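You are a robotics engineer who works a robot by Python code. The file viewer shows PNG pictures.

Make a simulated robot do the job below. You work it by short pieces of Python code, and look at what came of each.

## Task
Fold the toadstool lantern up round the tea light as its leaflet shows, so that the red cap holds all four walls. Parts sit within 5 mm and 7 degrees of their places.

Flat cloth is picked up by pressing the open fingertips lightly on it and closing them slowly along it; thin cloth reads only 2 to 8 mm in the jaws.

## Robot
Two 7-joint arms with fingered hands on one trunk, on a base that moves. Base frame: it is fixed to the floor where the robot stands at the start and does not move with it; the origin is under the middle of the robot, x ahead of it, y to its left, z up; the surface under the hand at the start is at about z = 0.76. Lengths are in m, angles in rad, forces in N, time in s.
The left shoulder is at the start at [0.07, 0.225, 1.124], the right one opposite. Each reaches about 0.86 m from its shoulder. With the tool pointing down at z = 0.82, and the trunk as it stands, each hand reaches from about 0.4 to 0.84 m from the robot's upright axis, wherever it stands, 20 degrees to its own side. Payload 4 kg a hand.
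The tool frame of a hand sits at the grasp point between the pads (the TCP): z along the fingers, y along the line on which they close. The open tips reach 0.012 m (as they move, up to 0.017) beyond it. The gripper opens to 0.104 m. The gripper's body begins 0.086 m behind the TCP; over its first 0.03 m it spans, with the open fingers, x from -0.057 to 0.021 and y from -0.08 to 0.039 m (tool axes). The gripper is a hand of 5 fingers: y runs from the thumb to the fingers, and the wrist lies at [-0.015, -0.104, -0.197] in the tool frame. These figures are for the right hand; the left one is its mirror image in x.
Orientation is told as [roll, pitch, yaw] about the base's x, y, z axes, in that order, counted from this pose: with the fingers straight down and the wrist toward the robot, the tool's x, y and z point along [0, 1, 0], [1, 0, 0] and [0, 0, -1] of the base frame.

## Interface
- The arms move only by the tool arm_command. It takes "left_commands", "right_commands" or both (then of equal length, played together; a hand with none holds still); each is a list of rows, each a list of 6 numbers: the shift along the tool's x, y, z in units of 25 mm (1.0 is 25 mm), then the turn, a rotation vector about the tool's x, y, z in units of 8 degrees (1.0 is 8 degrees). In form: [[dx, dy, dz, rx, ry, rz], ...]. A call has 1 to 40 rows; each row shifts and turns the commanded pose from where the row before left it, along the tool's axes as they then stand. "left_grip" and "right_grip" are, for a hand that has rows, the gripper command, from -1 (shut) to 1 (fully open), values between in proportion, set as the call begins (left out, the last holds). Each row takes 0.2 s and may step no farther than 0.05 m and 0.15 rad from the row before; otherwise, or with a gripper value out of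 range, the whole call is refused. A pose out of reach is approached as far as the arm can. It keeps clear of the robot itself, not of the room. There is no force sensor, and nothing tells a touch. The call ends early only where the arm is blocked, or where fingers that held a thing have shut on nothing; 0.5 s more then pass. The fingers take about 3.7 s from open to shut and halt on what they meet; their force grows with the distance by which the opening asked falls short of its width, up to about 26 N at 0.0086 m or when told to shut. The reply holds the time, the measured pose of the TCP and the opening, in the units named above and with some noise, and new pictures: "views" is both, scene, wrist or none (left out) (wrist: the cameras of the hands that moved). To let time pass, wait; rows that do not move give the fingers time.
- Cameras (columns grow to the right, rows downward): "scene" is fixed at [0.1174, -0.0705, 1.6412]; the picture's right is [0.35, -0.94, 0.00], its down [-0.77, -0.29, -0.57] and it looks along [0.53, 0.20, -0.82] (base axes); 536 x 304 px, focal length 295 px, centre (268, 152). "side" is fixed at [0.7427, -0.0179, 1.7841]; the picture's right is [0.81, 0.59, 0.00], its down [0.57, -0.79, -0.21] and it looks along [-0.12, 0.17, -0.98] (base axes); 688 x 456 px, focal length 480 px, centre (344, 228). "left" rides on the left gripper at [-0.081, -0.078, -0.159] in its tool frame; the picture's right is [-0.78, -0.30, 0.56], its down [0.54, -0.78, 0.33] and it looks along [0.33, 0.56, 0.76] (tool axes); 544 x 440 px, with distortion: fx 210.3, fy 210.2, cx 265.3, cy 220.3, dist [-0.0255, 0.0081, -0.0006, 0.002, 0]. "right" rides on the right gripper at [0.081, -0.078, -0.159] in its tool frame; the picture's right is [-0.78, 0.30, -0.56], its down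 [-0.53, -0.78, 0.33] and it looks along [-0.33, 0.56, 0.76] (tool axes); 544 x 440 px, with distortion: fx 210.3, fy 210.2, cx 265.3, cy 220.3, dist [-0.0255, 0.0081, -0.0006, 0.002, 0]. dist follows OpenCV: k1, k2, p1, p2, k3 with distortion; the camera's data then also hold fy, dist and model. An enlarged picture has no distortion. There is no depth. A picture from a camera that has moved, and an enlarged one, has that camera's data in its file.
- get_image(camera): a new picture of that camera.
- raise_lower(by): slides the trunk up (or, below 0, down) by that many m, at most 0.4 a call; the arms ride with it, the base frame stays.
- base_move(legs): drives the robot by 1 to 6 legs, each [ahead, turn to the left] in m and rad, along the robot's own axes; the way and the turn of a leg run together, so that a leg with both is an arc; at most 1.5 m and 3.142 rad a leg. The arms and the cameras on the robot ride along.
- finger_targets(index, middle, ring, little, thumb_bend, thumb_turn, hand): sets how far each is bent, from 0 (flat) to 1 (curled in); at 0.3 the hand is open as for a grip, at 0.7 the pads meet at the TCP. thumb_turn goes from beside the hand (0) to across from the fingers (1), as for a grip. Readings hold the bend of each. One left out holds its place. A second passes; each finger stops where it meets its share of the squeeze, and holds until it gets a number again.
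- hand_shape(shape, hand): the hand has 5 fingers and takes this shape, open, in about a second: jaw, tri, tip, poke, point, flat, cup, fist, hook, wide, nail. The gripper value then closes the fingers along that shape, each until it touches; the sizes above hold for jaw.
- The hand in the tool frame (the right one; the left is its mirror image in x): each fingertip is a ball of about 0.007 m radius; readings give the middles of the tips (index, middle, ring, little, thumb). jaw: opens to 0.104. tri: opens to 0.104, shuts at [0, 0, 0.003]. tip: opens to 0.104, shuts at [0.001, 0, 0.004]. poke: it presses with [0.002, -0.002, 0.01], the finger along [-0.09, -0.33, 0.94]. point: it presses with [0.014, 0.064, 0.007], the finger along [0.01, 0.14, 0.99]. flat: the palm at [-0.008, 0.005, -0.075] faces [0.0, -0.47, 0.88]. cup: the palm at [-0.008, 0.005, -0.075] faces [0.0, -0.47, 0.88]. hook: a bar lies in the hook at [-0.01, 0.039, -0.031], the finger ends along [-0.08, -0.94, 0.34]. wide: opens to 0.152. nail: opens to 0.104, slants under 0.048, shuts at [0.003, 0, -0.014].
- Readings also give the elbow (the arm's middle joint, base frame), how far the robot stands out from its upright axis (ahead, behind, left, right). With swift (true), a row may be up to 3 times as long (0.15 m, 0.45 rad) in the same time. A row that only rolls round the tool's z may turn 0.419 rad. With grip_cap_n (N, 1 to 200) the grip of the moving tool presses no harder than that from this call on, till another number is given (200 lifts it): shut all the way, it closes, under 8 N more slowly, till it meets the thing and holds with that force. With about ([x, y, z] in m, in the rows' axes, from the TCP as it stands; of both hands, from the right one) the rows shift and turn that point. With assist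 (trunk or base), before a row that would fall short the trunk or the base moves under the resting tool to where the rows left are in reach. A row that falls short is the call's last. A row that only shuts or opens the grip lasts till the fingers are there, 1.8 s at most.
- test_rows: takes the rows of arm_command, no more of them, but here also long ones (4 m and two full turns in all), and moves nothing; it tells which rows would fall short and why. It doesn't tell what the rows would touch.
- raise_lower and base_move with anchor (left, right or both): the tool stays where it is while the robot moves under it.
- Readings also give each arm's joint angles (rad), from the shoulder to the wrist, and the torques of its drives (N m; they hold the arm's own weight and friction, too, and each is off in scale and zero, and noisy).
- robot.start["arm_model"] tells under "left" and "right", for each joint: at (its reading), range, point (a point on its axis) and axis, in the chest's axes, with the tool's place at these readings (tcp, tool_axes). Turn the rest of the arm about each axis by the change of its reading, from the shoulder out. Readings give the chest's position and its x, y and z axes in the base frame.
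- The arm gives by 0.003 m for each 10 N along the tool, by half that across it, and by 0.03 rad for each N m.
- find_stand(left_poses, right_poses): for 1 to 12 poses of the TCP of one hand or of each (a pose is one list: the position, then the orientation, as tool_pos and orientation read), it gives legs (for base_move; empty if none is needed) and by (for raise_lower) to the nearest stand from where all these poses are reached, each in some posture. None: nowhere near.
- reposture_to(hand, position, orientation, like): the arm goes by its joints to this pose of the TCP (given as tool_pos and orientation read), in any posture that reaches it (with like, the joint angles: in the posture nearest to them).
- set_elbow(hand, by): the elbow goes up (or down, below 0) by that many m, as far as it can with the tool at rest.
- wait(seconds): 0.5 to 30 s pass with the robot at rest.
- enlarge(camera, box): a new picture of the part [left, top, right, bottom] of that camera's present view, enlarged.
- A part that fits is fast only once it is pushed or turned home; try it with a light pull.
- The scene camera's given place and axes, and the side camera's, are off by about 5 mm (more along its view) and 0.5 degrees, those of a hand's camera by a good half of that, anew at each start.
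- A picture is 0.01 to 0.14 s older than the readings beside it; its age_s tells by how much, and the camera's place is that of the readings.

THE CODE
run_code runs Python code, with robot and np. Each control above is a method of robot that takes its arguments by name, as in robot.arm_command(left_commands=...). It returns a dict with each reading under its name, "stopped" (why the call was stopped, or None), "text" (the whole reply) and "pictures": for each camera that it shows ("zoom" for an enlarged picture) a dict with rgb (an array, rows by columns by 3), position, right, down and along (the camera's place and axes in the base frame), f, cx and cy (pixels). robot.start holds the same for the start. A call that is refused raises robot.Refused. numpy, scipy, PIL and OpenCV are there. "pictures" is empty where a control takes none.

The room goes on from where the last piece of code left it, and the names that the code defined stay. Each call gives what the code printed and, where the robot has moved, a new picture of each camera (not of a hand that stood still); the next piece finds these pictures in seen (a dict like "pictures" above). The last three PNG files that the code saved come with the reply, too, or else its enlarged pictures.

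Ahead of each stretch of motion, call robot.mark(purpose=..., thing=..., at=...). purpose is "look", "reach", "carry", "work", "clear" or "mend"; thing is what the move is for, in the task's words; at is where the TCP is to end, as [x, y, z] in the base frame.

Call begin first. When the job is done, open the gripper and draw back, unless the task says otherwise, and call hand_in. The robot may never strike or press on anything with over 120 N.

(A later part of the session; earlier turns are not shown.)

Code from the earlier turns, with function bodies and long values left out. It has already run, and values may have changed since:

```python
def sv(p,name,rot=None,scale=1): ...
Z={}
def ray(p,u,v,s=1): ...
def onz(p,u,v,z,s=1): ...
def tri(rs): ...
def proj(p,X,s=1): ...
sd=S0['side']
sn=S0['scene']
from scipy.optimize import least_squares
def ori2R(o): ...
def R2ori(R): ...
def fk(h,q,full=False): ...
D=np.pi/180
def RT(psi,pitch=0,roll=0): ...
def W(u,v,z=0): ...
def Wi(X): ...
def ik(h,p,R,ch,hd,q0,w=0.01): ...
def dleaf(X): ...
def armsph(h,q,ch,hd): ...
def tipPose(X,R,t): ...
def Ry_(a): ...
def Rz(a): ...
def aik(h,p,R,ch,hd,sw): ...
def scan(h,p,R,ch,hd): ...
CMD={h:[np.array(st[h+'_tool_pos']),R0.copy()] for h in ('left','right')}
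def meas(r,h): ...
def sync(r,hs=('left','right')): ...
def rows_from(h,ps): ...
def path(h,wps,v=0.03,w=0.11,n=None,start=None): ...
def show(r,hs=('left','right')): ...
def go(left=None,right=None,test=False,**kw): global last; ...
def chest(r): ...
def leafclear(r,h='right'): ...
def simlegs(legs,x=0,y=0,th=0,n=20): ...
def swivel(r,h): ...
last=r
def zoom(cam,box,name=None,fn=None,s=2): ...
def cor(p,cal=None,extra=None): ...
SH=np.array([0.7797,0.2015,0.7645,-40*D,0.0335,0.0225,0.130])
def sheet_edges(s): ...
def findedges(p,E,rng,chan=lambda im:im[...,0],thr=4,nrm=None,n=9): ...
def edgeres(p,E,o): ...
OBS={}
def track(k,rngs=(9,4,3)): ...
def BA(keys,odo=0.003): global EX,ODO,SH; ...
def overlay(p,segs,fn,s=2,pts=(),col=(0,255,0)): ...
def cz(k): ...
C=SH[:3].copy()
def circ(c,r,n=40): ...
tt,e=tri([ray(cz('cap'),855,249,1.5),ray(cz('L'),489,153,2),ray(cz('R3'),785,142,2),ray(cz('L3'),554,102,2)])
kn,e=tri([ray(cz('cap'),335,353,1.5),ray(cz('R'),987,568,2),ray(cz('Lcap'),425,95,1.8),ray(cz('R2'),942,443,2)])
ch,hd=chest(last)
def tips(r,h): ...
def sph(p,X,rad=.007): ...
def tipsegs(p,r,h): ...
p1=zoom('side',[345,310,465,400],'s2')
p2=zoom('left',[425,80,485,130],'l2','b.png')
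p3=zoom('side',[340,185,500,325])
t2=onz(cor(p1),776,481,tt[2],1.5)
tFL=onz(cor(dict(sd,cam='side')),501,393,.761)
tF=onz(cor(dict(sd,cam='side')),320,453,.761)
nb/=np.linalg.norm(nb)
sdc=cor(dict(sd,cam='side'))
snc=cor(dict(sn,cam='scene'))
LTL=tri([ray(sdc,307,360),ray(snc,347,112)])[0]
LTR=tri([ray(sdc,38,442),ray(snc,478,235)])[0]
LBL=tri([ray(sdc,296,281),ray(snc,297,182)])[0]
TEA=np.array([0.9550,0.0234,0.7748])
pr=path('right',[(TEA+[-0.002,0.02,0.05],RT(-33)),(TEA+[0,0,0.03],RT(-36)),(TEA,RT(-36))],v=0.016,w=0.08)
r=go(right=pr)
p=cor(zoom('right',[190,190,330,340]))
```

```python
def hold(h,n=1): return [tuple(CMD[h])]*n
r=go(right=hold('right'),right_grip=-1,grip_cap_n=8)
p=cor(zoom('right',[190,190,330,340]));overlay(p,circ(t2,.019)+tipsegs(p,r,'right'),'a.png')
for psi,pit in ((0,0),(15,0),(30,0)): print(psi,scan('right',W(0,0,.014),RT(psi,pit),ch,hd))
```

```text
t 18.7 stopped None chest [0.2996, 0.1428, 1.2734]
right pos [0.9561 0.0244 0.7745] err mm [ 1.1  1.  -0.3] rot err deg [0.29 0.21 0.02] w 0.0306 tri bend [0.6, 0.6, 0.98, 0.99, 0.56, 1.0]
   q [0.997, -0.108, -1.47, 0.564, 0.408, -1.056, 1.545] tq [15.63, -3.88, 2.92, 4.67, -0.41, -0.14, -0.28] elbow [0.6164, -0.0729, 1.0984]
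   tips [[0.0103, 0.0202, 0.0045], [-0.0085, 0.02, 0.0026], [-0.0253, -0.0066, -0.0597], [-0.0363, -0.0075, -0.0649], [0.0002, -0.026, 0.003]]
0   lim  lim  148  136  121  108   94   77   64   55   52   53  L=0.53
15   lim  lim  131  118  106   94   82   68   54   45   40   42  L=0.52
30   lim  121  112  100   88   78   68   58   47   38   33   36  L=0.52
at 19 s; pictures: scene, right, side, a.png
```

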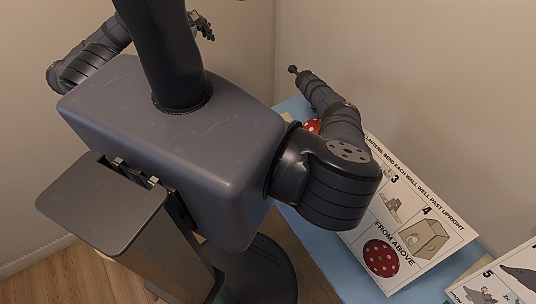

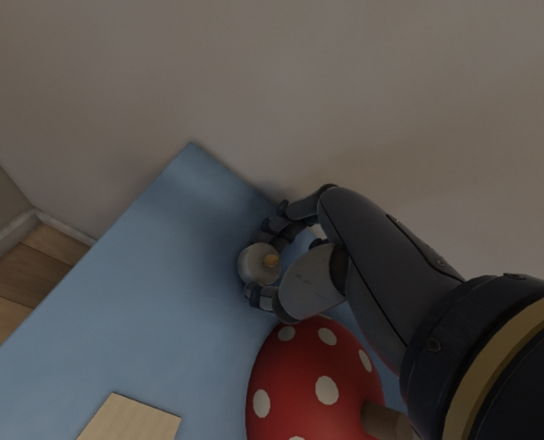

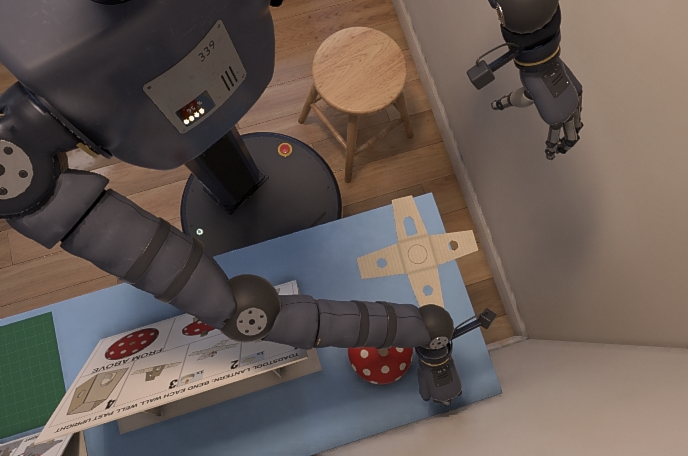

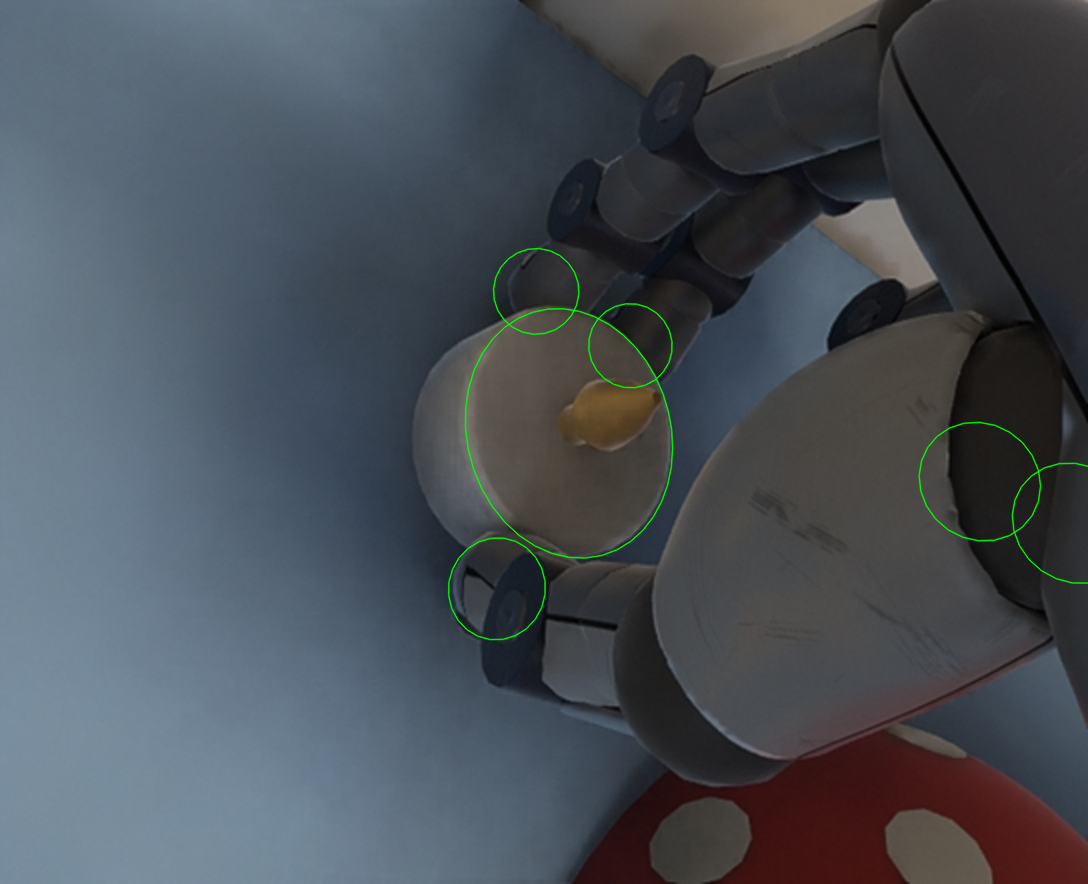

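```python
pm,Rm=meas(last,'right');offT=Rm.T@(t2-pm);print(offT);zgr=pm[2]
R=RT(15);goal=np.array([C[0],C[1],t2[2]+.0012])-R@offT
robot.mark(purpose='carry',thing='tea light',at=goal.tolist())
pr=path('right',[(np.array([.956,.045,.815]),RT(-33)),(np.array([.90,.14,.845]),RT(-12)),(goal+[.01,-.005,.05],RT(12)),(goal+[0,0,.018],R)],v=0.028)
r=go(right=pr);print(leafclear(r),swivel(r,'right'))
p=cor(zoom('right',[100,150,420,410],'R4'));pm,Rm=meas(r,'right');overlay(p,circ(pm+Rm@offT,.019)+tipsegs(p,r,'right')+sheet_edges(SH),'a.png')
p=cor(zoom('left',[360,130,544,315],'L4'));overlay(p,circ(pm+Rm@offT,.019)+tipsegs(p,r,'right')+sheet_edges(SH),'b.png')
```

```text
[-0.001  -0.0005 -0.0018]
t 22.3 stopped None chest [0.2996, 0.1429, 1.2733]
right pos [0.785  0.2046 0.7938] err mm [-0.1 -0.   0.1] rot err deg [ 0.11  0.27 -0.16] w 0.03 tri bend [0.6, 0.6, 1.0, 1.0, 0.56, 1.0]
   q [0.941, 0.056, -1.709, 1.403, 0.323, -1.079, 1.311] tq [11.89, -4.26, 5.81, 5.8, -0.44, 0.06, -0.25] elbow [0.6024, -0.1223, 1.0766]
   tips [[0.0092, 0.0204, 0.0041], [-0.0089, 0.02, 0.0032], [-0.0245, -0.0038, -0.0655], [-0.0371, -0.005, -0.0705], [-0.0011, -0.0248, 0.0032]]
0.039157516749063016 84
at 22 s; pictures: scene, right, side, a.png, b.png
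```

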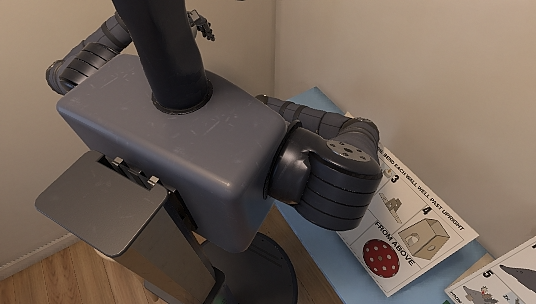

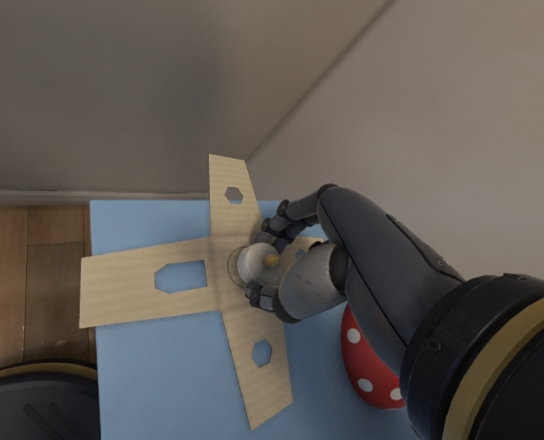

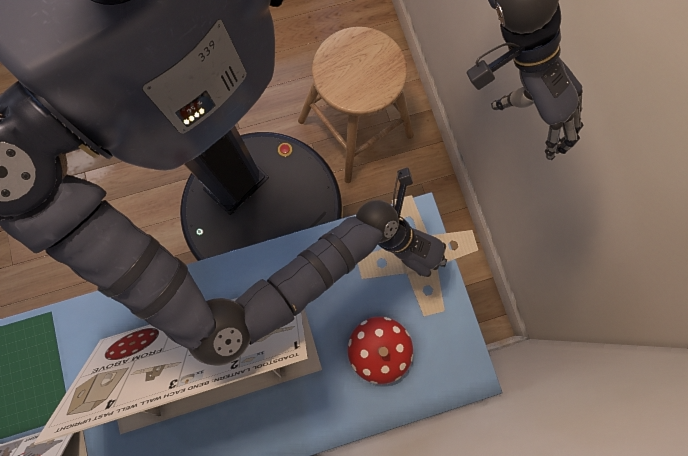

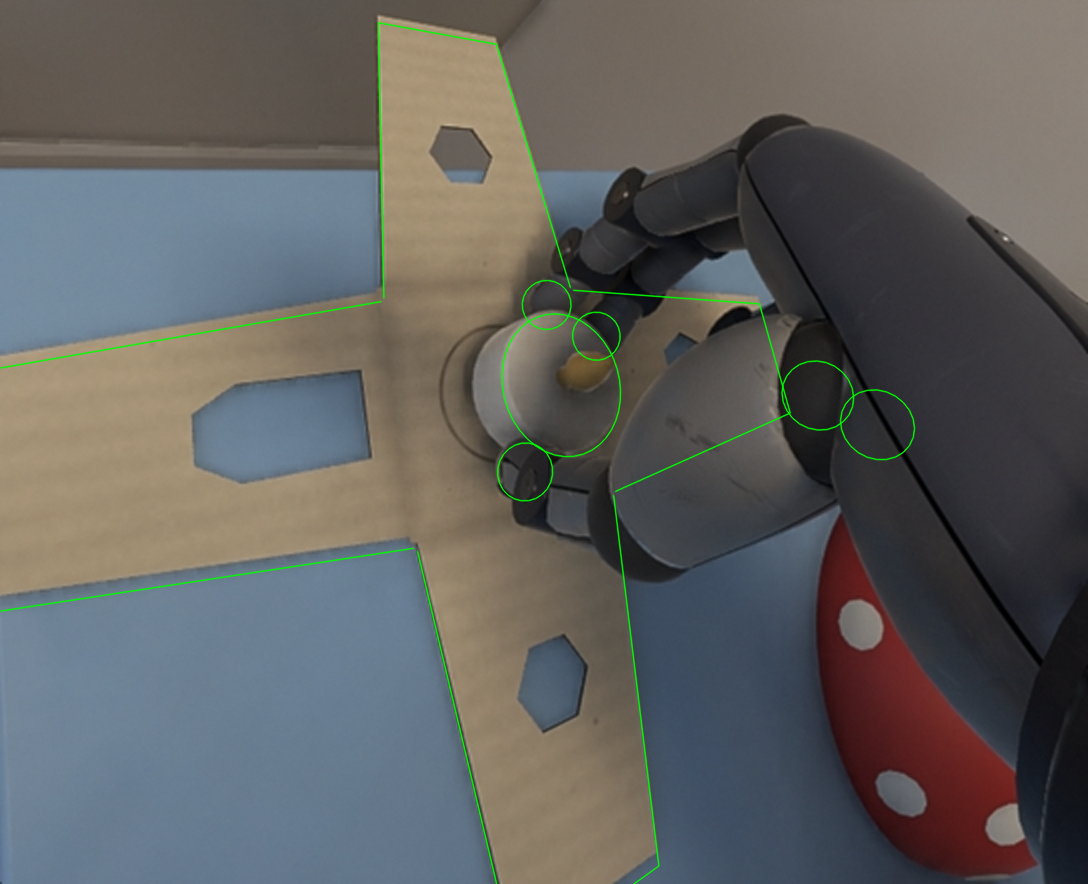

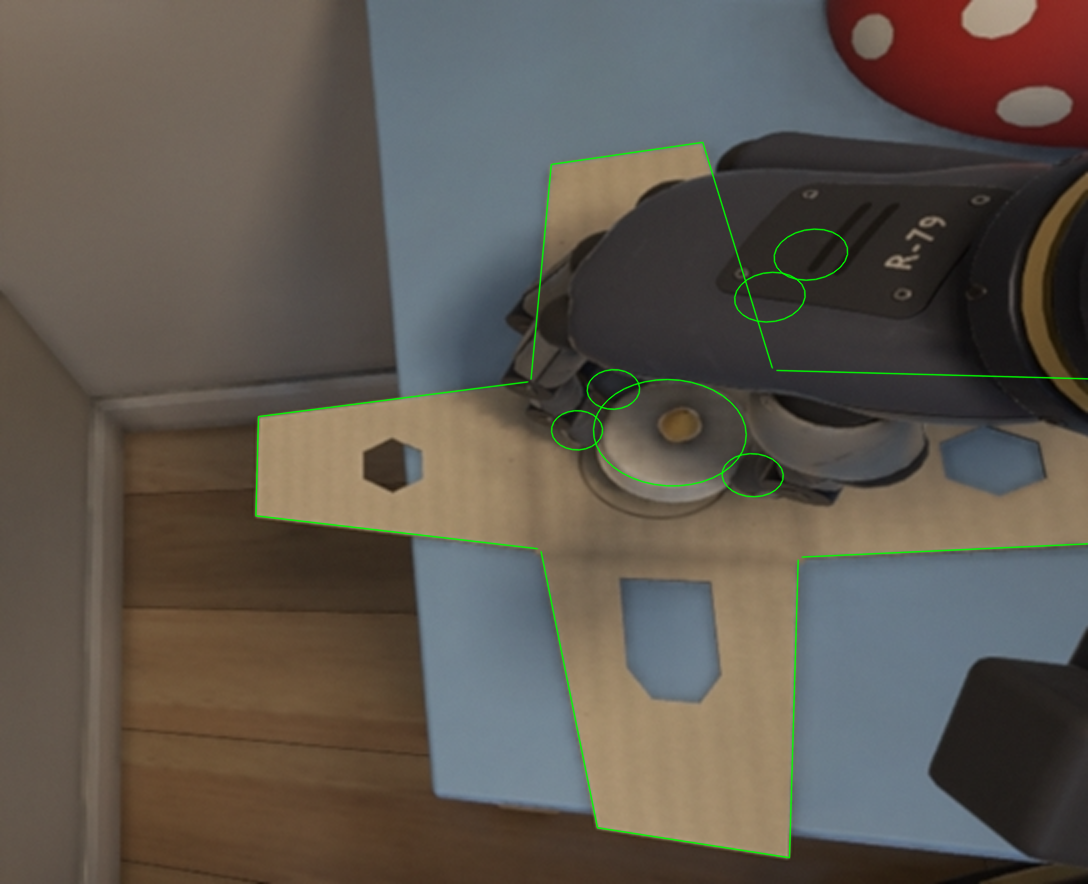

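```python
def reg(p,E=None,rngs=(9,4,3),nrm=None,verbose=True,**kw):
    ex=np.zeros(6);E=E or sheet_edges(SH)
    for rng in rngs:
        o=findedges(cor(p,extra=ex),E,rng,nrm=nrm,**kw)
        ex=least_squares(lambda e:np.r_[edgeres(cor(p,extra=e),E,o),e[:3]/.005,e[3:]/.01],ex,loss='cauchy',f_scale=0.5,x_scale=.01).x
    rs=edgeres(cor(p,extra=ex),E,o)
    if verbose: print('reg',p['cam'],len(o),(np.abs(rs)<.7).sum(),np.std(rs[np.abs(rs)<.7]).round(2),ex)
    q=cor(p,extra=ex);q['obs']=o[np.abs(rs)<.6];q['raw']=p;return q
def truepose(q,r,h):
    # tool pose in the sheet-fixed world, from a registered picture of its own camera
    a=cor(q['raw']);Ma=np.c_[a['right'],a['down'],a['along']];Mb=np.c_[q['right'],q['down'],q['along']];dR=Mb@Ma.T
    p,R=meas(r,h);return q['position']+dR@(p-a['position']),dR@R
qR=reg(Z['R4']);qL=reg(Z['L4']);OBS['R4']=qR['obs'];OBS['L4']=qL['obs']
keys=['sheet','L','R','S','R2','R3','L3','R4','L4'];BA(keys,odo=0.0005)
C=SH[:3].copy();A0=SH[3]
qR=reg(Z['R4']);qL=reg(Z['L4'])
pt_,Rt_=truepose(qR,last,'right');print('tcp by camera',Wi(pt_),'by reading',Wi(meas(last,'right')[0]),'tea',Wi(pt_+Rt_@offT))
x,e=tri([ray(qR,563,383,2),ray(qL,672,430,2)]);print(Wi(x),e)
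x,e=tri([ray(qR,588,370,2),ray(qL,679,425,2)]);print('flame',Wi(x),e)
```

```text
reg right 73 68 0.12 [ 0.0003  0.0025 -0.0009 -0.0013  0.0005  0.0007]
reg left 79 76 0.17 [-0.     -0.0006  0.0001 -0.0005  0.0003  0.0003]
sheet [ 0.7843  0.2061  0.7615 -0.7072  0.0336  0.0229  0.13  ] -40.52080069940425 +- [0.0012 0.0012 0.0016 0.0015 0.0001 0.0001 0.0002] odo [-0.     -0.0006 -0.    ] cost 25.75713283227052
left [-0.0007  0.0024 -0.0027 -0.     -0.0039 -0.0002]
right [-0.0035 -0.0019  0.001   0.0022 -0.0017  0.0023]
side [ 0.0006 -0.0009 -0.001  -0.0011  0.0054  0.0041]
scene [ 0.0002  0.0005 -0.0007  0.0013 -0.0004  0.0038]
reg right 73 68 0.11 [ 0.0001  0.0006 -0.0001 -0.0015  0.0001  0.0001]
reg left 79 76 0.15 [-0.0003 -0.0002  0.0001 -0.0001  0.0004  0.0001]
tcp by camera [ 0.0014 -0.0016  0.0322] by reading [ 0.0015 -0.0007  0.0323] tea [ 0.002  -0.0026  0.034 ]
[ 0.003  -0.0024  0.0278] [np.float64(0.2), np.float64(0.2)]
flame [-0.0019 -0.0017  0.0468] [np.float64(0.3), np.float64(0.3)]
at 22 s; pictures: none, as the robot has not moved
```

```python
goal=CMD['right'][0]+Rz(A0)@np.array([-0.0015,0.0022,0]);goal[2]=0.7755
robot.mark(purpose='carry',thing='tea light',at=goal.tolist())
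r=go(right=path('right',[(goal+[0,0,.008],RT(15)),(goal,RT(15))],v=0.006))
q=reg(zoom('left',[360,130,544,315]));overlay(q,circ(W(0,0,.0152),.019),'b.png')
q=reg(zoom('right',[100,150,420,410],'R5'));overlay(q,circ(W(0,0,.0152),.019)+circ(W(0,0,0),.019),'a.png');OBS['R5']=q['obs']
```

```text
t 23.7 stopped None chest [0.3008, 0.1431, 1.274]
right pos [0.7868 0.2066 0.7765] err mm [ 1.4 -0.7  1. ] rot err deg [ 0.11  0.27 -0.16] w 0.0296 tri bend [0.6, 0.6, 1.0, 1.0, 0.58, 1.0]
   q [0.925, 0.03, -1.731, 1.337, 0.311, -1.033, 1.326] tq [11.76, -4.92, 5.73, 5.76, -0.47, 0.13, -0.29] elbow [0.6009, -0.1162, 1.0742]
   tips [[0.0092, 0.0204, 0.0041], [-0.0089, 0.02, 0.0032], [-0.0245, -0.0038, -0.0655], [-0.0371, -0.005, -0.0705], [-0.0007, -0.0252, 0.0029]]
reg left 78 76 0.16 [-0.0001 -0.0004  0.0002 -0.0003  0.0004  0.0005]
reg right 59 56 0.1 [-0.0003 -0.0021  0.0006  0.0001  0.0028 -0.0011]
at 24 s; pictures: scene, right, side, b.png, a.png
```

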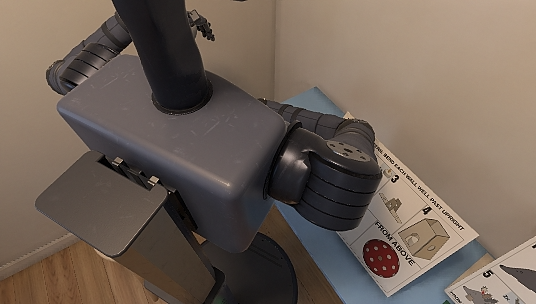

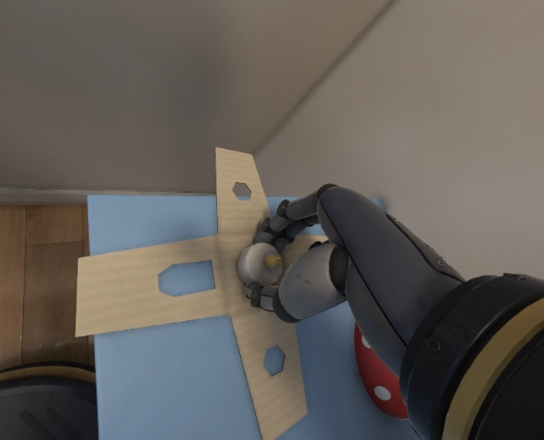

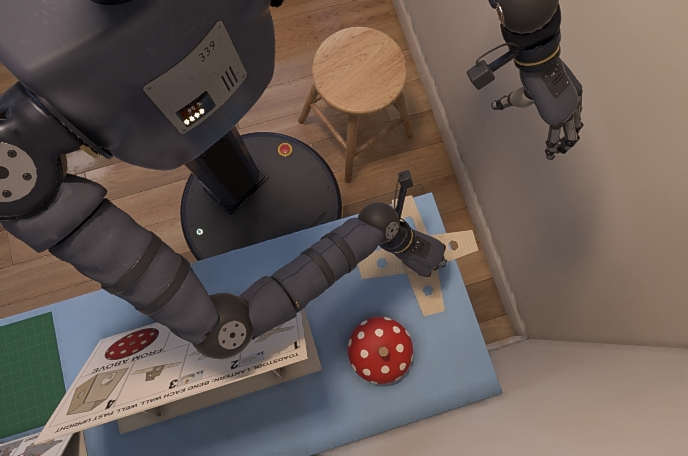

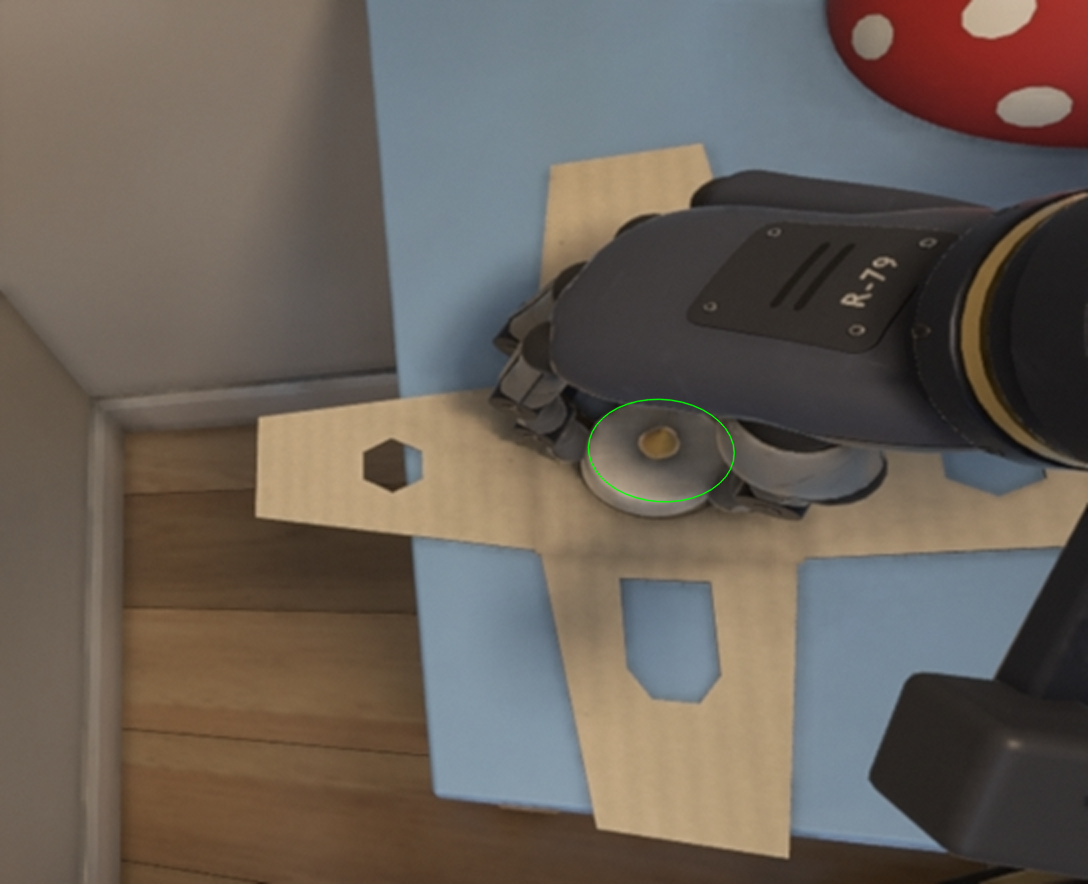

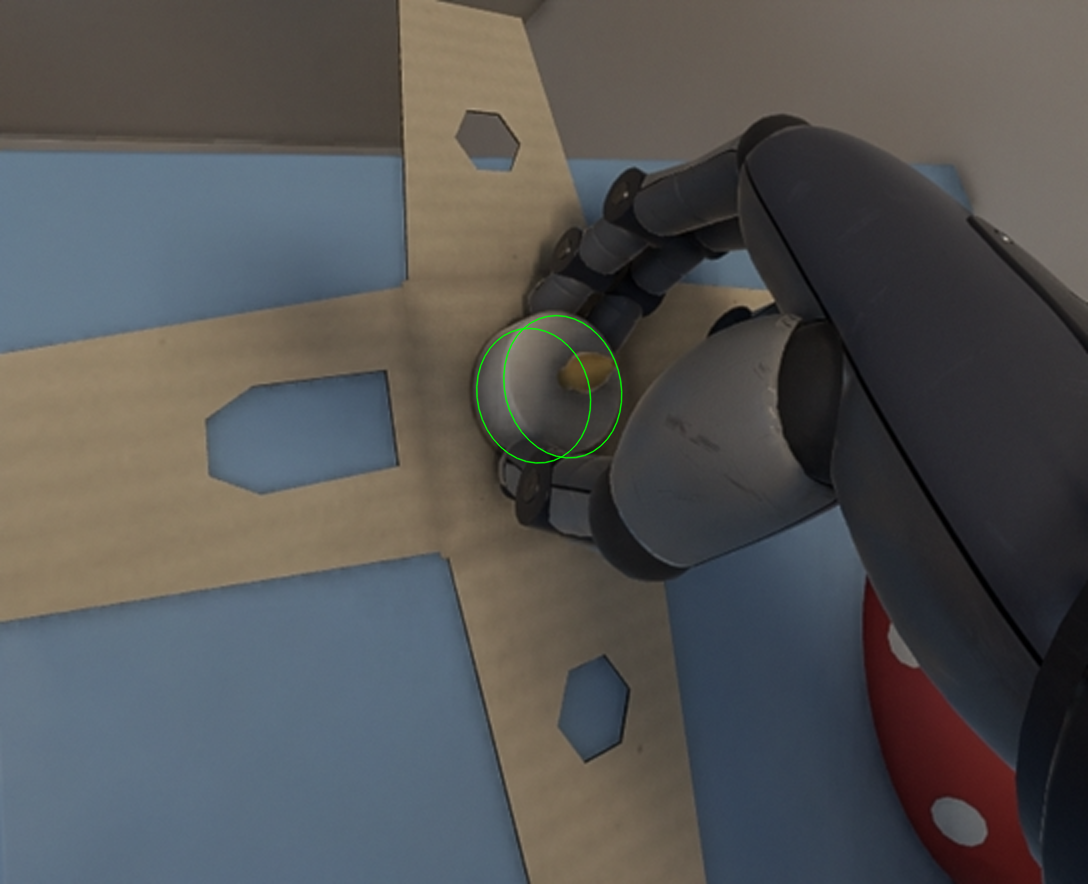

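```python
robot.mark(purpose='clear',thing='tea light',at=(CMD['right'][0]+[0,0,.045]).tolist())
r=go(right=hold('right'),right_grip=-0.03)
Rh=RT(17,-3);holdR=W(0.011,-0.056,0.007)-Rh@np.array([0,0.032,0.004])
print(scan('right',holdR,Rh,ch,hd))
robot.mark(purpose='reach',thing='lantern sheet',at=holdR.tolist())
p0=CMD['right'][0]
pr=path('right',[(p0+[0,0,.03],RT(15)),(p0*.75+holdR*.25+[0,0,.05],RT(15)),(p0*.35+holdR*.65+[0,0,.048],RT(16,-2)),(holdR+[0,0,.02],Rh),(holdR+[0,0,.005],Rh)],v=0.022)
r=go(right=pr);print(leafclear(r),swivel(r,'right'))
robot.mark(purpose='reach',thing='door wall',at=W(-.23,0.02,0).tolist())
r=robot.hand_shape(shape='point',hand='left');last=r;show(r,['left'])
qL=reg(zoom('left',[360,130,544,315]));overlay(qL,circ(W(0,0,.0152),.019)+tipsegs(qL,r,'right'),'b.png')
q=reg(zoom('right',[80,110,400,370],'R6'));overlay(q,circ(W(0,0,.0152),.019)+sheet_edges(SH),'a.png');OBS['R6']=q['obs']
pt_,Rt_=truepose(q,r,'right');print(Wi(pt_+np.array(r['right_fingertips'])@Rt_.T))
```

```text
t 25.2 stopped None chest [0.3008, 0.1432, 1.274]
right pos [0.7868 0.2066 0.7766] err mm [ 1.4 -0.7  1.1] rot err deg [ 0.11  0.27 -0.16] w 0.0499 tri bend [0.51, 0.51, 0.96, 0.97, 0.51, 1.0]
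   q [0.925, 0.031, -1.731, 1.339, 0.309, -1.033, 1.326] tq [12.14, -4.22, 5.75, 5.68, -0.36, 0.05, -0.28] elbow [0.6009, -0.1162, 1.0742]
   tips [[0.0092, 0.0315, 0.0039], [-0.0089, 0.0321, 0.004], [-0.0248, -0.0071, -0.0558], [-0.0355, -0.0085, -0.0632], [0.0004, -0.0334, 0.003]]
  114  114  109  104   97   88   78   56   38   26   18   21  L=0.47
t 27.6 stopped None chest [0.3007, 0.1431, 1.2744]
right pos [0.7256 0.1439 0.7801] err mm [-0.3 -3.2  0.9] rot err deg [ 0.08 -0.06  0.07] w 0.0496 tri bend [0.51, 0.51, 0.95, 0.96, 0.51, 1.0]
   q [0.925, 0.253, -1.78, 1.658, 0.288, -1.108, 1.351] tq [11.03, -3.08, 5.97, 6.16, -0.43, -0.04, -0.24] elbow [0.5865, -0.1889, 1.0739]
   tips [[0.0092, 0.0315, 0.0039], [-0.0089, 0.0321, 0.004], [-0.0248, -0.0071, -0.0558], [-0.0362, -0.0073, -0.0616], [0.0004, -0.0334, 0.003]]
0.019860698165728156 87
t 29.2 stopped None chest [0.3007, 0.1431, 1.2744]
left pos [0.7997 0.4122 1.0615] err mm [-0.2 -0.2  0.2] rot err deg [-0.    0.    0.11] w 0.0 point bend [0.23, 0.98, 0.97, 0.96, 0.92, 0.57]
   q [0.23, 1.045, -0.023, 2.262, 0.899, -1.539, 0.595] tq [8.36, 9.84, 5.95, 1.73, -0.45, 0.64, -0.05] elbow [0.4985, 0.6301, 1.1174]
   tips [[-0.0134, 0.0695, -0.0031], [0.0093, -0.0074, -0.0546], [0.0252, -0.0099, -0.0586], [0.0377, -0.0094, -0.0611], [-0.0158, 0.0391, -0.025]]
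reg left 90 87 0.14 [-0.0003 -0.0003  0.0003 -0.0003  0.0007  0.0003]
reg right 70 64 0.13 [ 0.0008 -0.0005  0.0001  0.0004 -0.0007  0.0006]
[[ 0.0052 -0.0534  0.0137]
 [ 0.0208 -0.0626  0.0136]
 [ 0.0149 -0.1017  0.0752]
 [ 0.0246 -0.1078  0.081 ]
 [-0.0221 -0.1129  0.0179]]
at 29 s; pictures: scene, right, left, side, b.png, a.png
```

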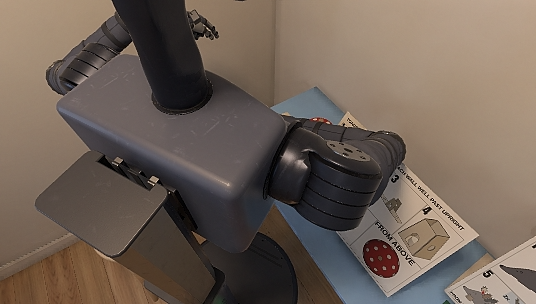

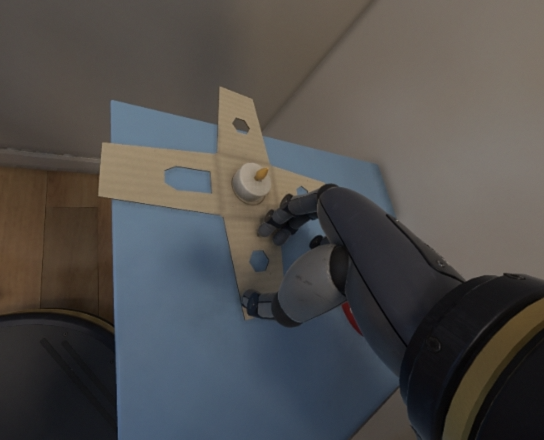

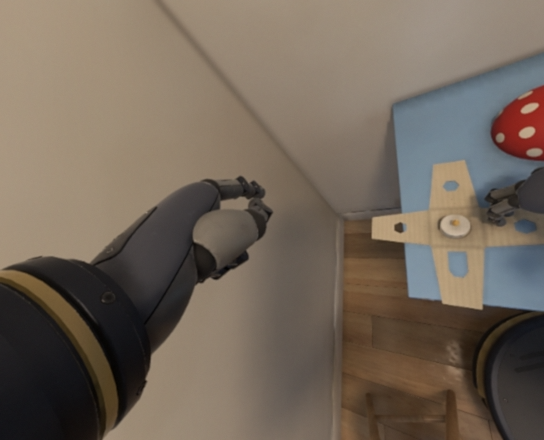

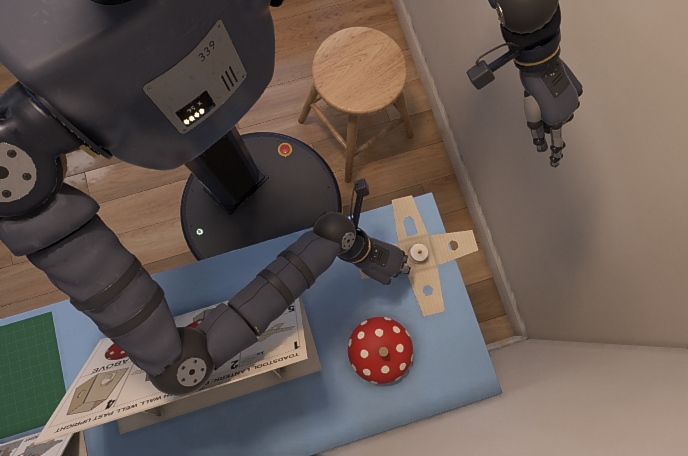

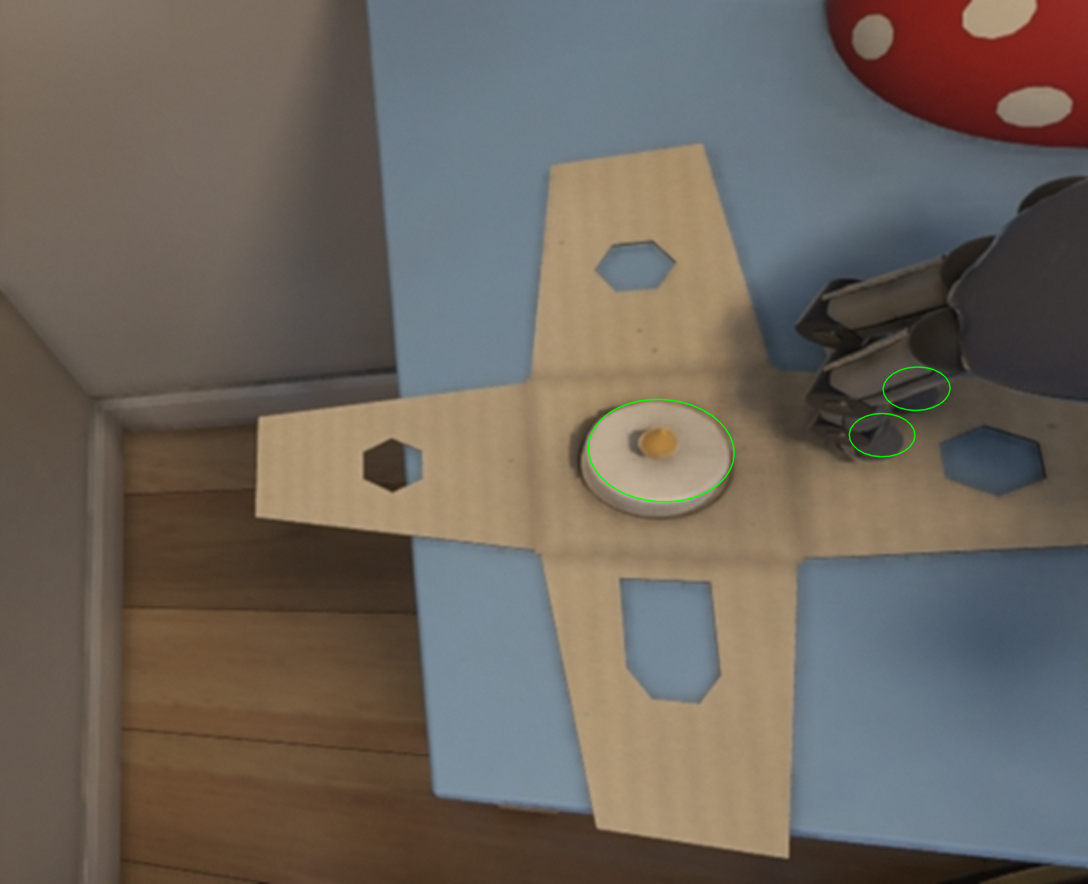

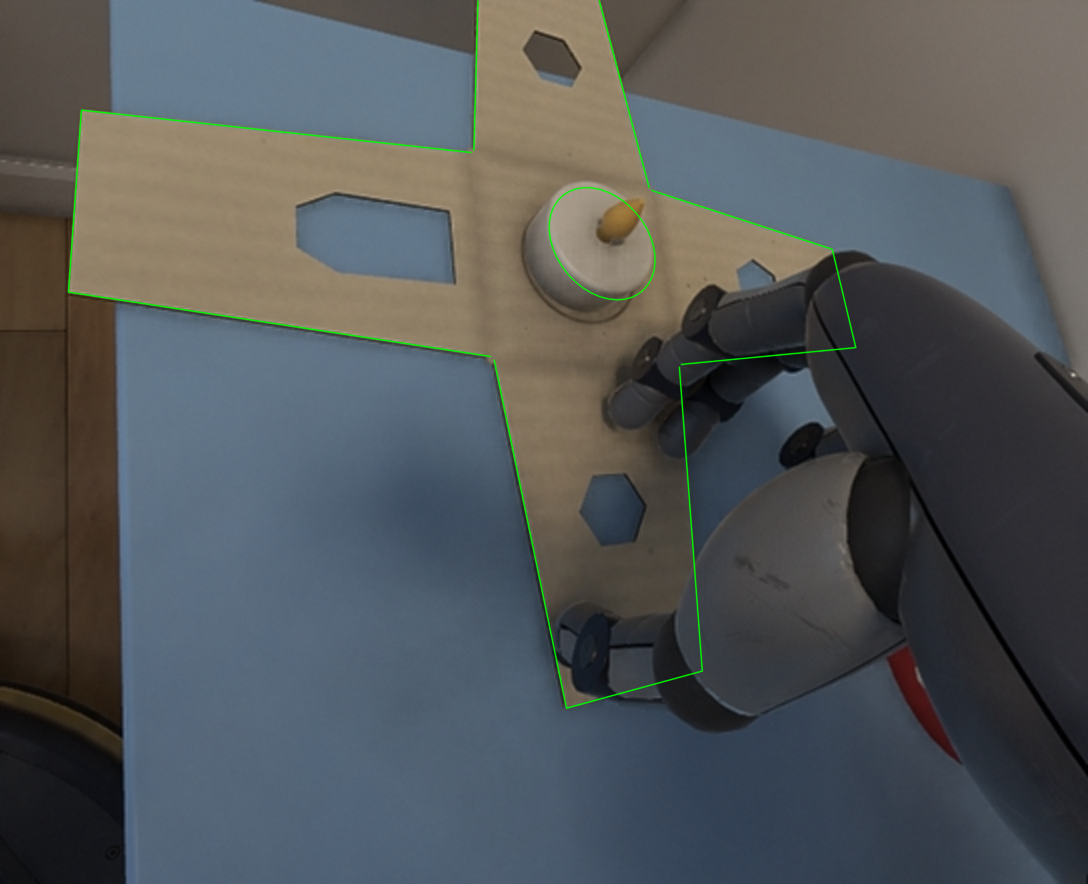

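```python
sync(last)
tL=np.array(last['left_fingertips'][0])
Rd=RT(-50,27)
pl=path('left',[tipPose(W(-.15,0.07,0.12),RT(-36,18),tL),tipPose(W(-.155,0.005,0.015),Rd,tL),tipPose(W(-.146,-.004,-.017),Rd,tL)],v=0.03)
pr=path('right',[(CMD['right'][0]+Rz(A0)@[0,0.002,-0.008],CMD['right'][1])],n=5)
print(scan('left',*pl[-1],ch,hd))
go(left=pl,right=pr,test=True)
robot.mark(purpose='reach',thing='door wall',at=pl[-1][0].tolist())
r=go(left=pl,right=pr);print(leafclear(r))
q=reg(zoom('right',[50,100,370,360],'R7'));overlay(q,tipsegs(q,r,'left')+sheet_edges(SH),'a.png');OBS['R7']=q['obs']
pt_,Rt_=truepose(q,r,'right');print(Wi(pt_+np.array(r['right_fingertips'])@Rt_.T))
```

```text
387  412  432  446  452  452  452  452  452  452  lim  lim  L=0.48
18 rows: every row is in reach
left fingertips at the last pose, as now bent (base frame): [[0.67, 0.297, 0.744], [0.628, 0.382, 0.756], [0.638, 0.396, 0.758], [0.647, 0.405, 0.76], [0.643, 0.325, 0.749]]
right fingertips at the last pose, as now bent (base frame): [[0.756, 0.165, 0.766], [0.761, 0.148, 0.766], [0.731, 0.122, 0.828], [0.734, 0.111, 0.834], [0.696, 0.137, 0.771]]
t 33.4 stopped None chest [0.2999, 0.1427, 1.274]
left pos [0.6395 0.3533 0.7092] err mm [-2.6  0.4 -1. ] rot err deg [-0.02  0.05 -0.05] w 0.096 point bend [0.29, 1.0, 1.0, 1.0, 0.98, 0.87]
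   q [-0.204, 1.033, -0.927, 1.58, 0.62, 0.457, -0.017] tq [1.92, 10.06, 3.79, 3.72, 0.06, 0.95, -0.1] elbow [0.4149, 0.63, 1.096]
   tips [[-0.0141, 0.0628, 0.0], [0.0082, -0.0072, -0.0578], [0.0247, -0.01, -0.0631], [0.0371, -0.0082, -0.0676], [-0.0179, 0.0313, -0.0269]]
right pos [0.7296 0.1482 0.774 ] err mm [2.7 2.6 1.7] rot err deg [ 0.19 -0.42 -0.06] w 0.0505 tri bend [0.51, 0.51, 0.95, 0.96, 0.51, 1.0]
   q [0.913, 0.243, -1.78, 1.634, 0.271, -1.094, 1.354] tq [9.34, -2.05, 4.15, 5.07, 0.15, -0.09, -0.3] elbow [0.5865, -0.1842, 1.0717]
   tips [[0.0092, 0.0315, 0.0039], [-0.0089, 0.0321, 0.004], [-0.0248, -0.0071, -0.0558], [-0.0362, -0.0073, -0.0616], [0.0004, -0.0334, 0.003]]
0.01976850590481704
reg right 70 66 0.1 [-0.0006 -0.0015  0.0014 -0.001  -0.001   0.0008]
[[ 0.0051 -0.0465  0.0061]
 [ 0.0207 -0.0557  0.006 ]
 [ 0.0146 -0.0951  0.0674]
 [ 0.0243 -0.1012  0.0731]
 [-0.0223 -0.1058  0.0099]]
at 33 s; pictures: scene, right, left, side, a.png
```

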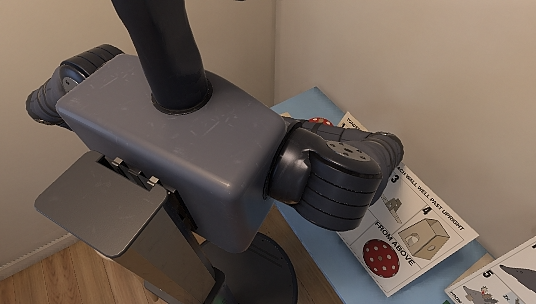

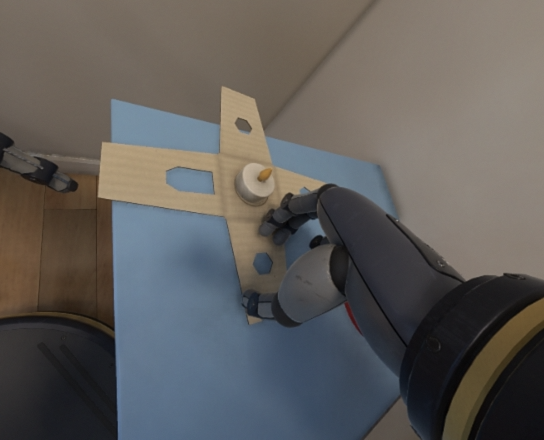

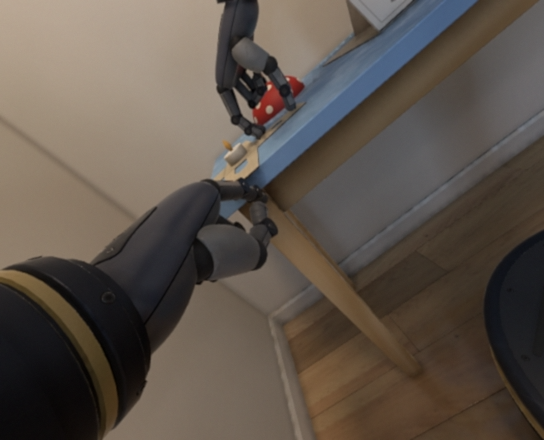

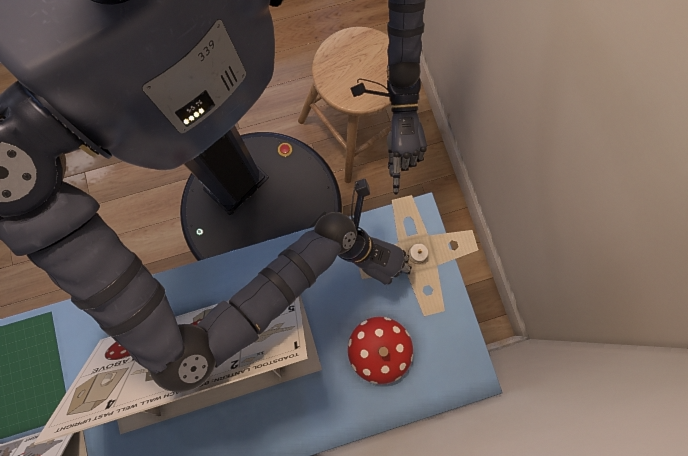

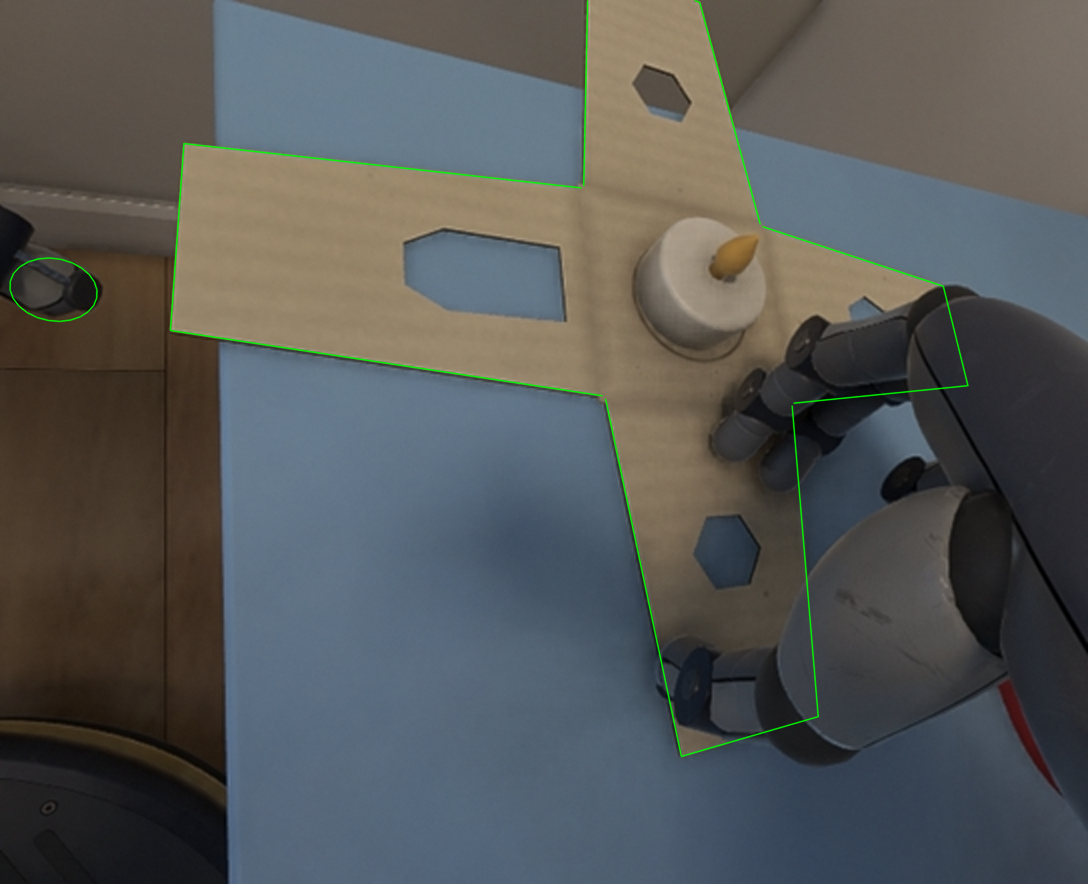

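```python
def fitsheet(p,rngs=(6,3),idx=None):
    s=SH.copy()
    def mk(x): s2=s.copy();s2[[0,1,3]]+=x;E=sheet_edges(s2);return E if idx is None else [E[i] for i in idx]
    x=np.zeros(3)
    for rng in rngs:
        o=findedges(p,mk(x),rng);x=least_squares(lambda x:edgeres(p,mk(x),o),x,loss='cauchy',f_scale=.5,x_scale=.01).x
    print('sheet shift mm',(Rz(-A0)[:2,:2]@x[:2])*1000,'deg',x[2]/D,len(o));return x
ps=cor(zoom('side',[350,170,490,325]));fitsheet(ps);overlay(ps,sheet_edges(SH)+tipsegs(ps,last,'left'),'a.png',1.5)
p=cor(zoom('left',[205,95,315,215]));overlay(p,sph(p,tips(last,'left')[0]),'b.png',pts=[e[0] for e in sheet_edges(SH)])
zoom('left',[235,105,280,145],fn='c.png')
print(Wi(tips(last,'left')))
```

```text
sheet shift mm [ 0.2995 -0.378 ] deg 0.027616362823421257 92
[[-0.1529 -0.0053 -0.0238]
 [-0.2366  0.0314 -0.0041]
 [-0.2387  0.0484 -0.0006]
 [-0.237   0.0608  0.0042]
 [-0.1932 -0.0024 -0.0141]]
at 33 s; pictures: a.png, b.png, c.png
```

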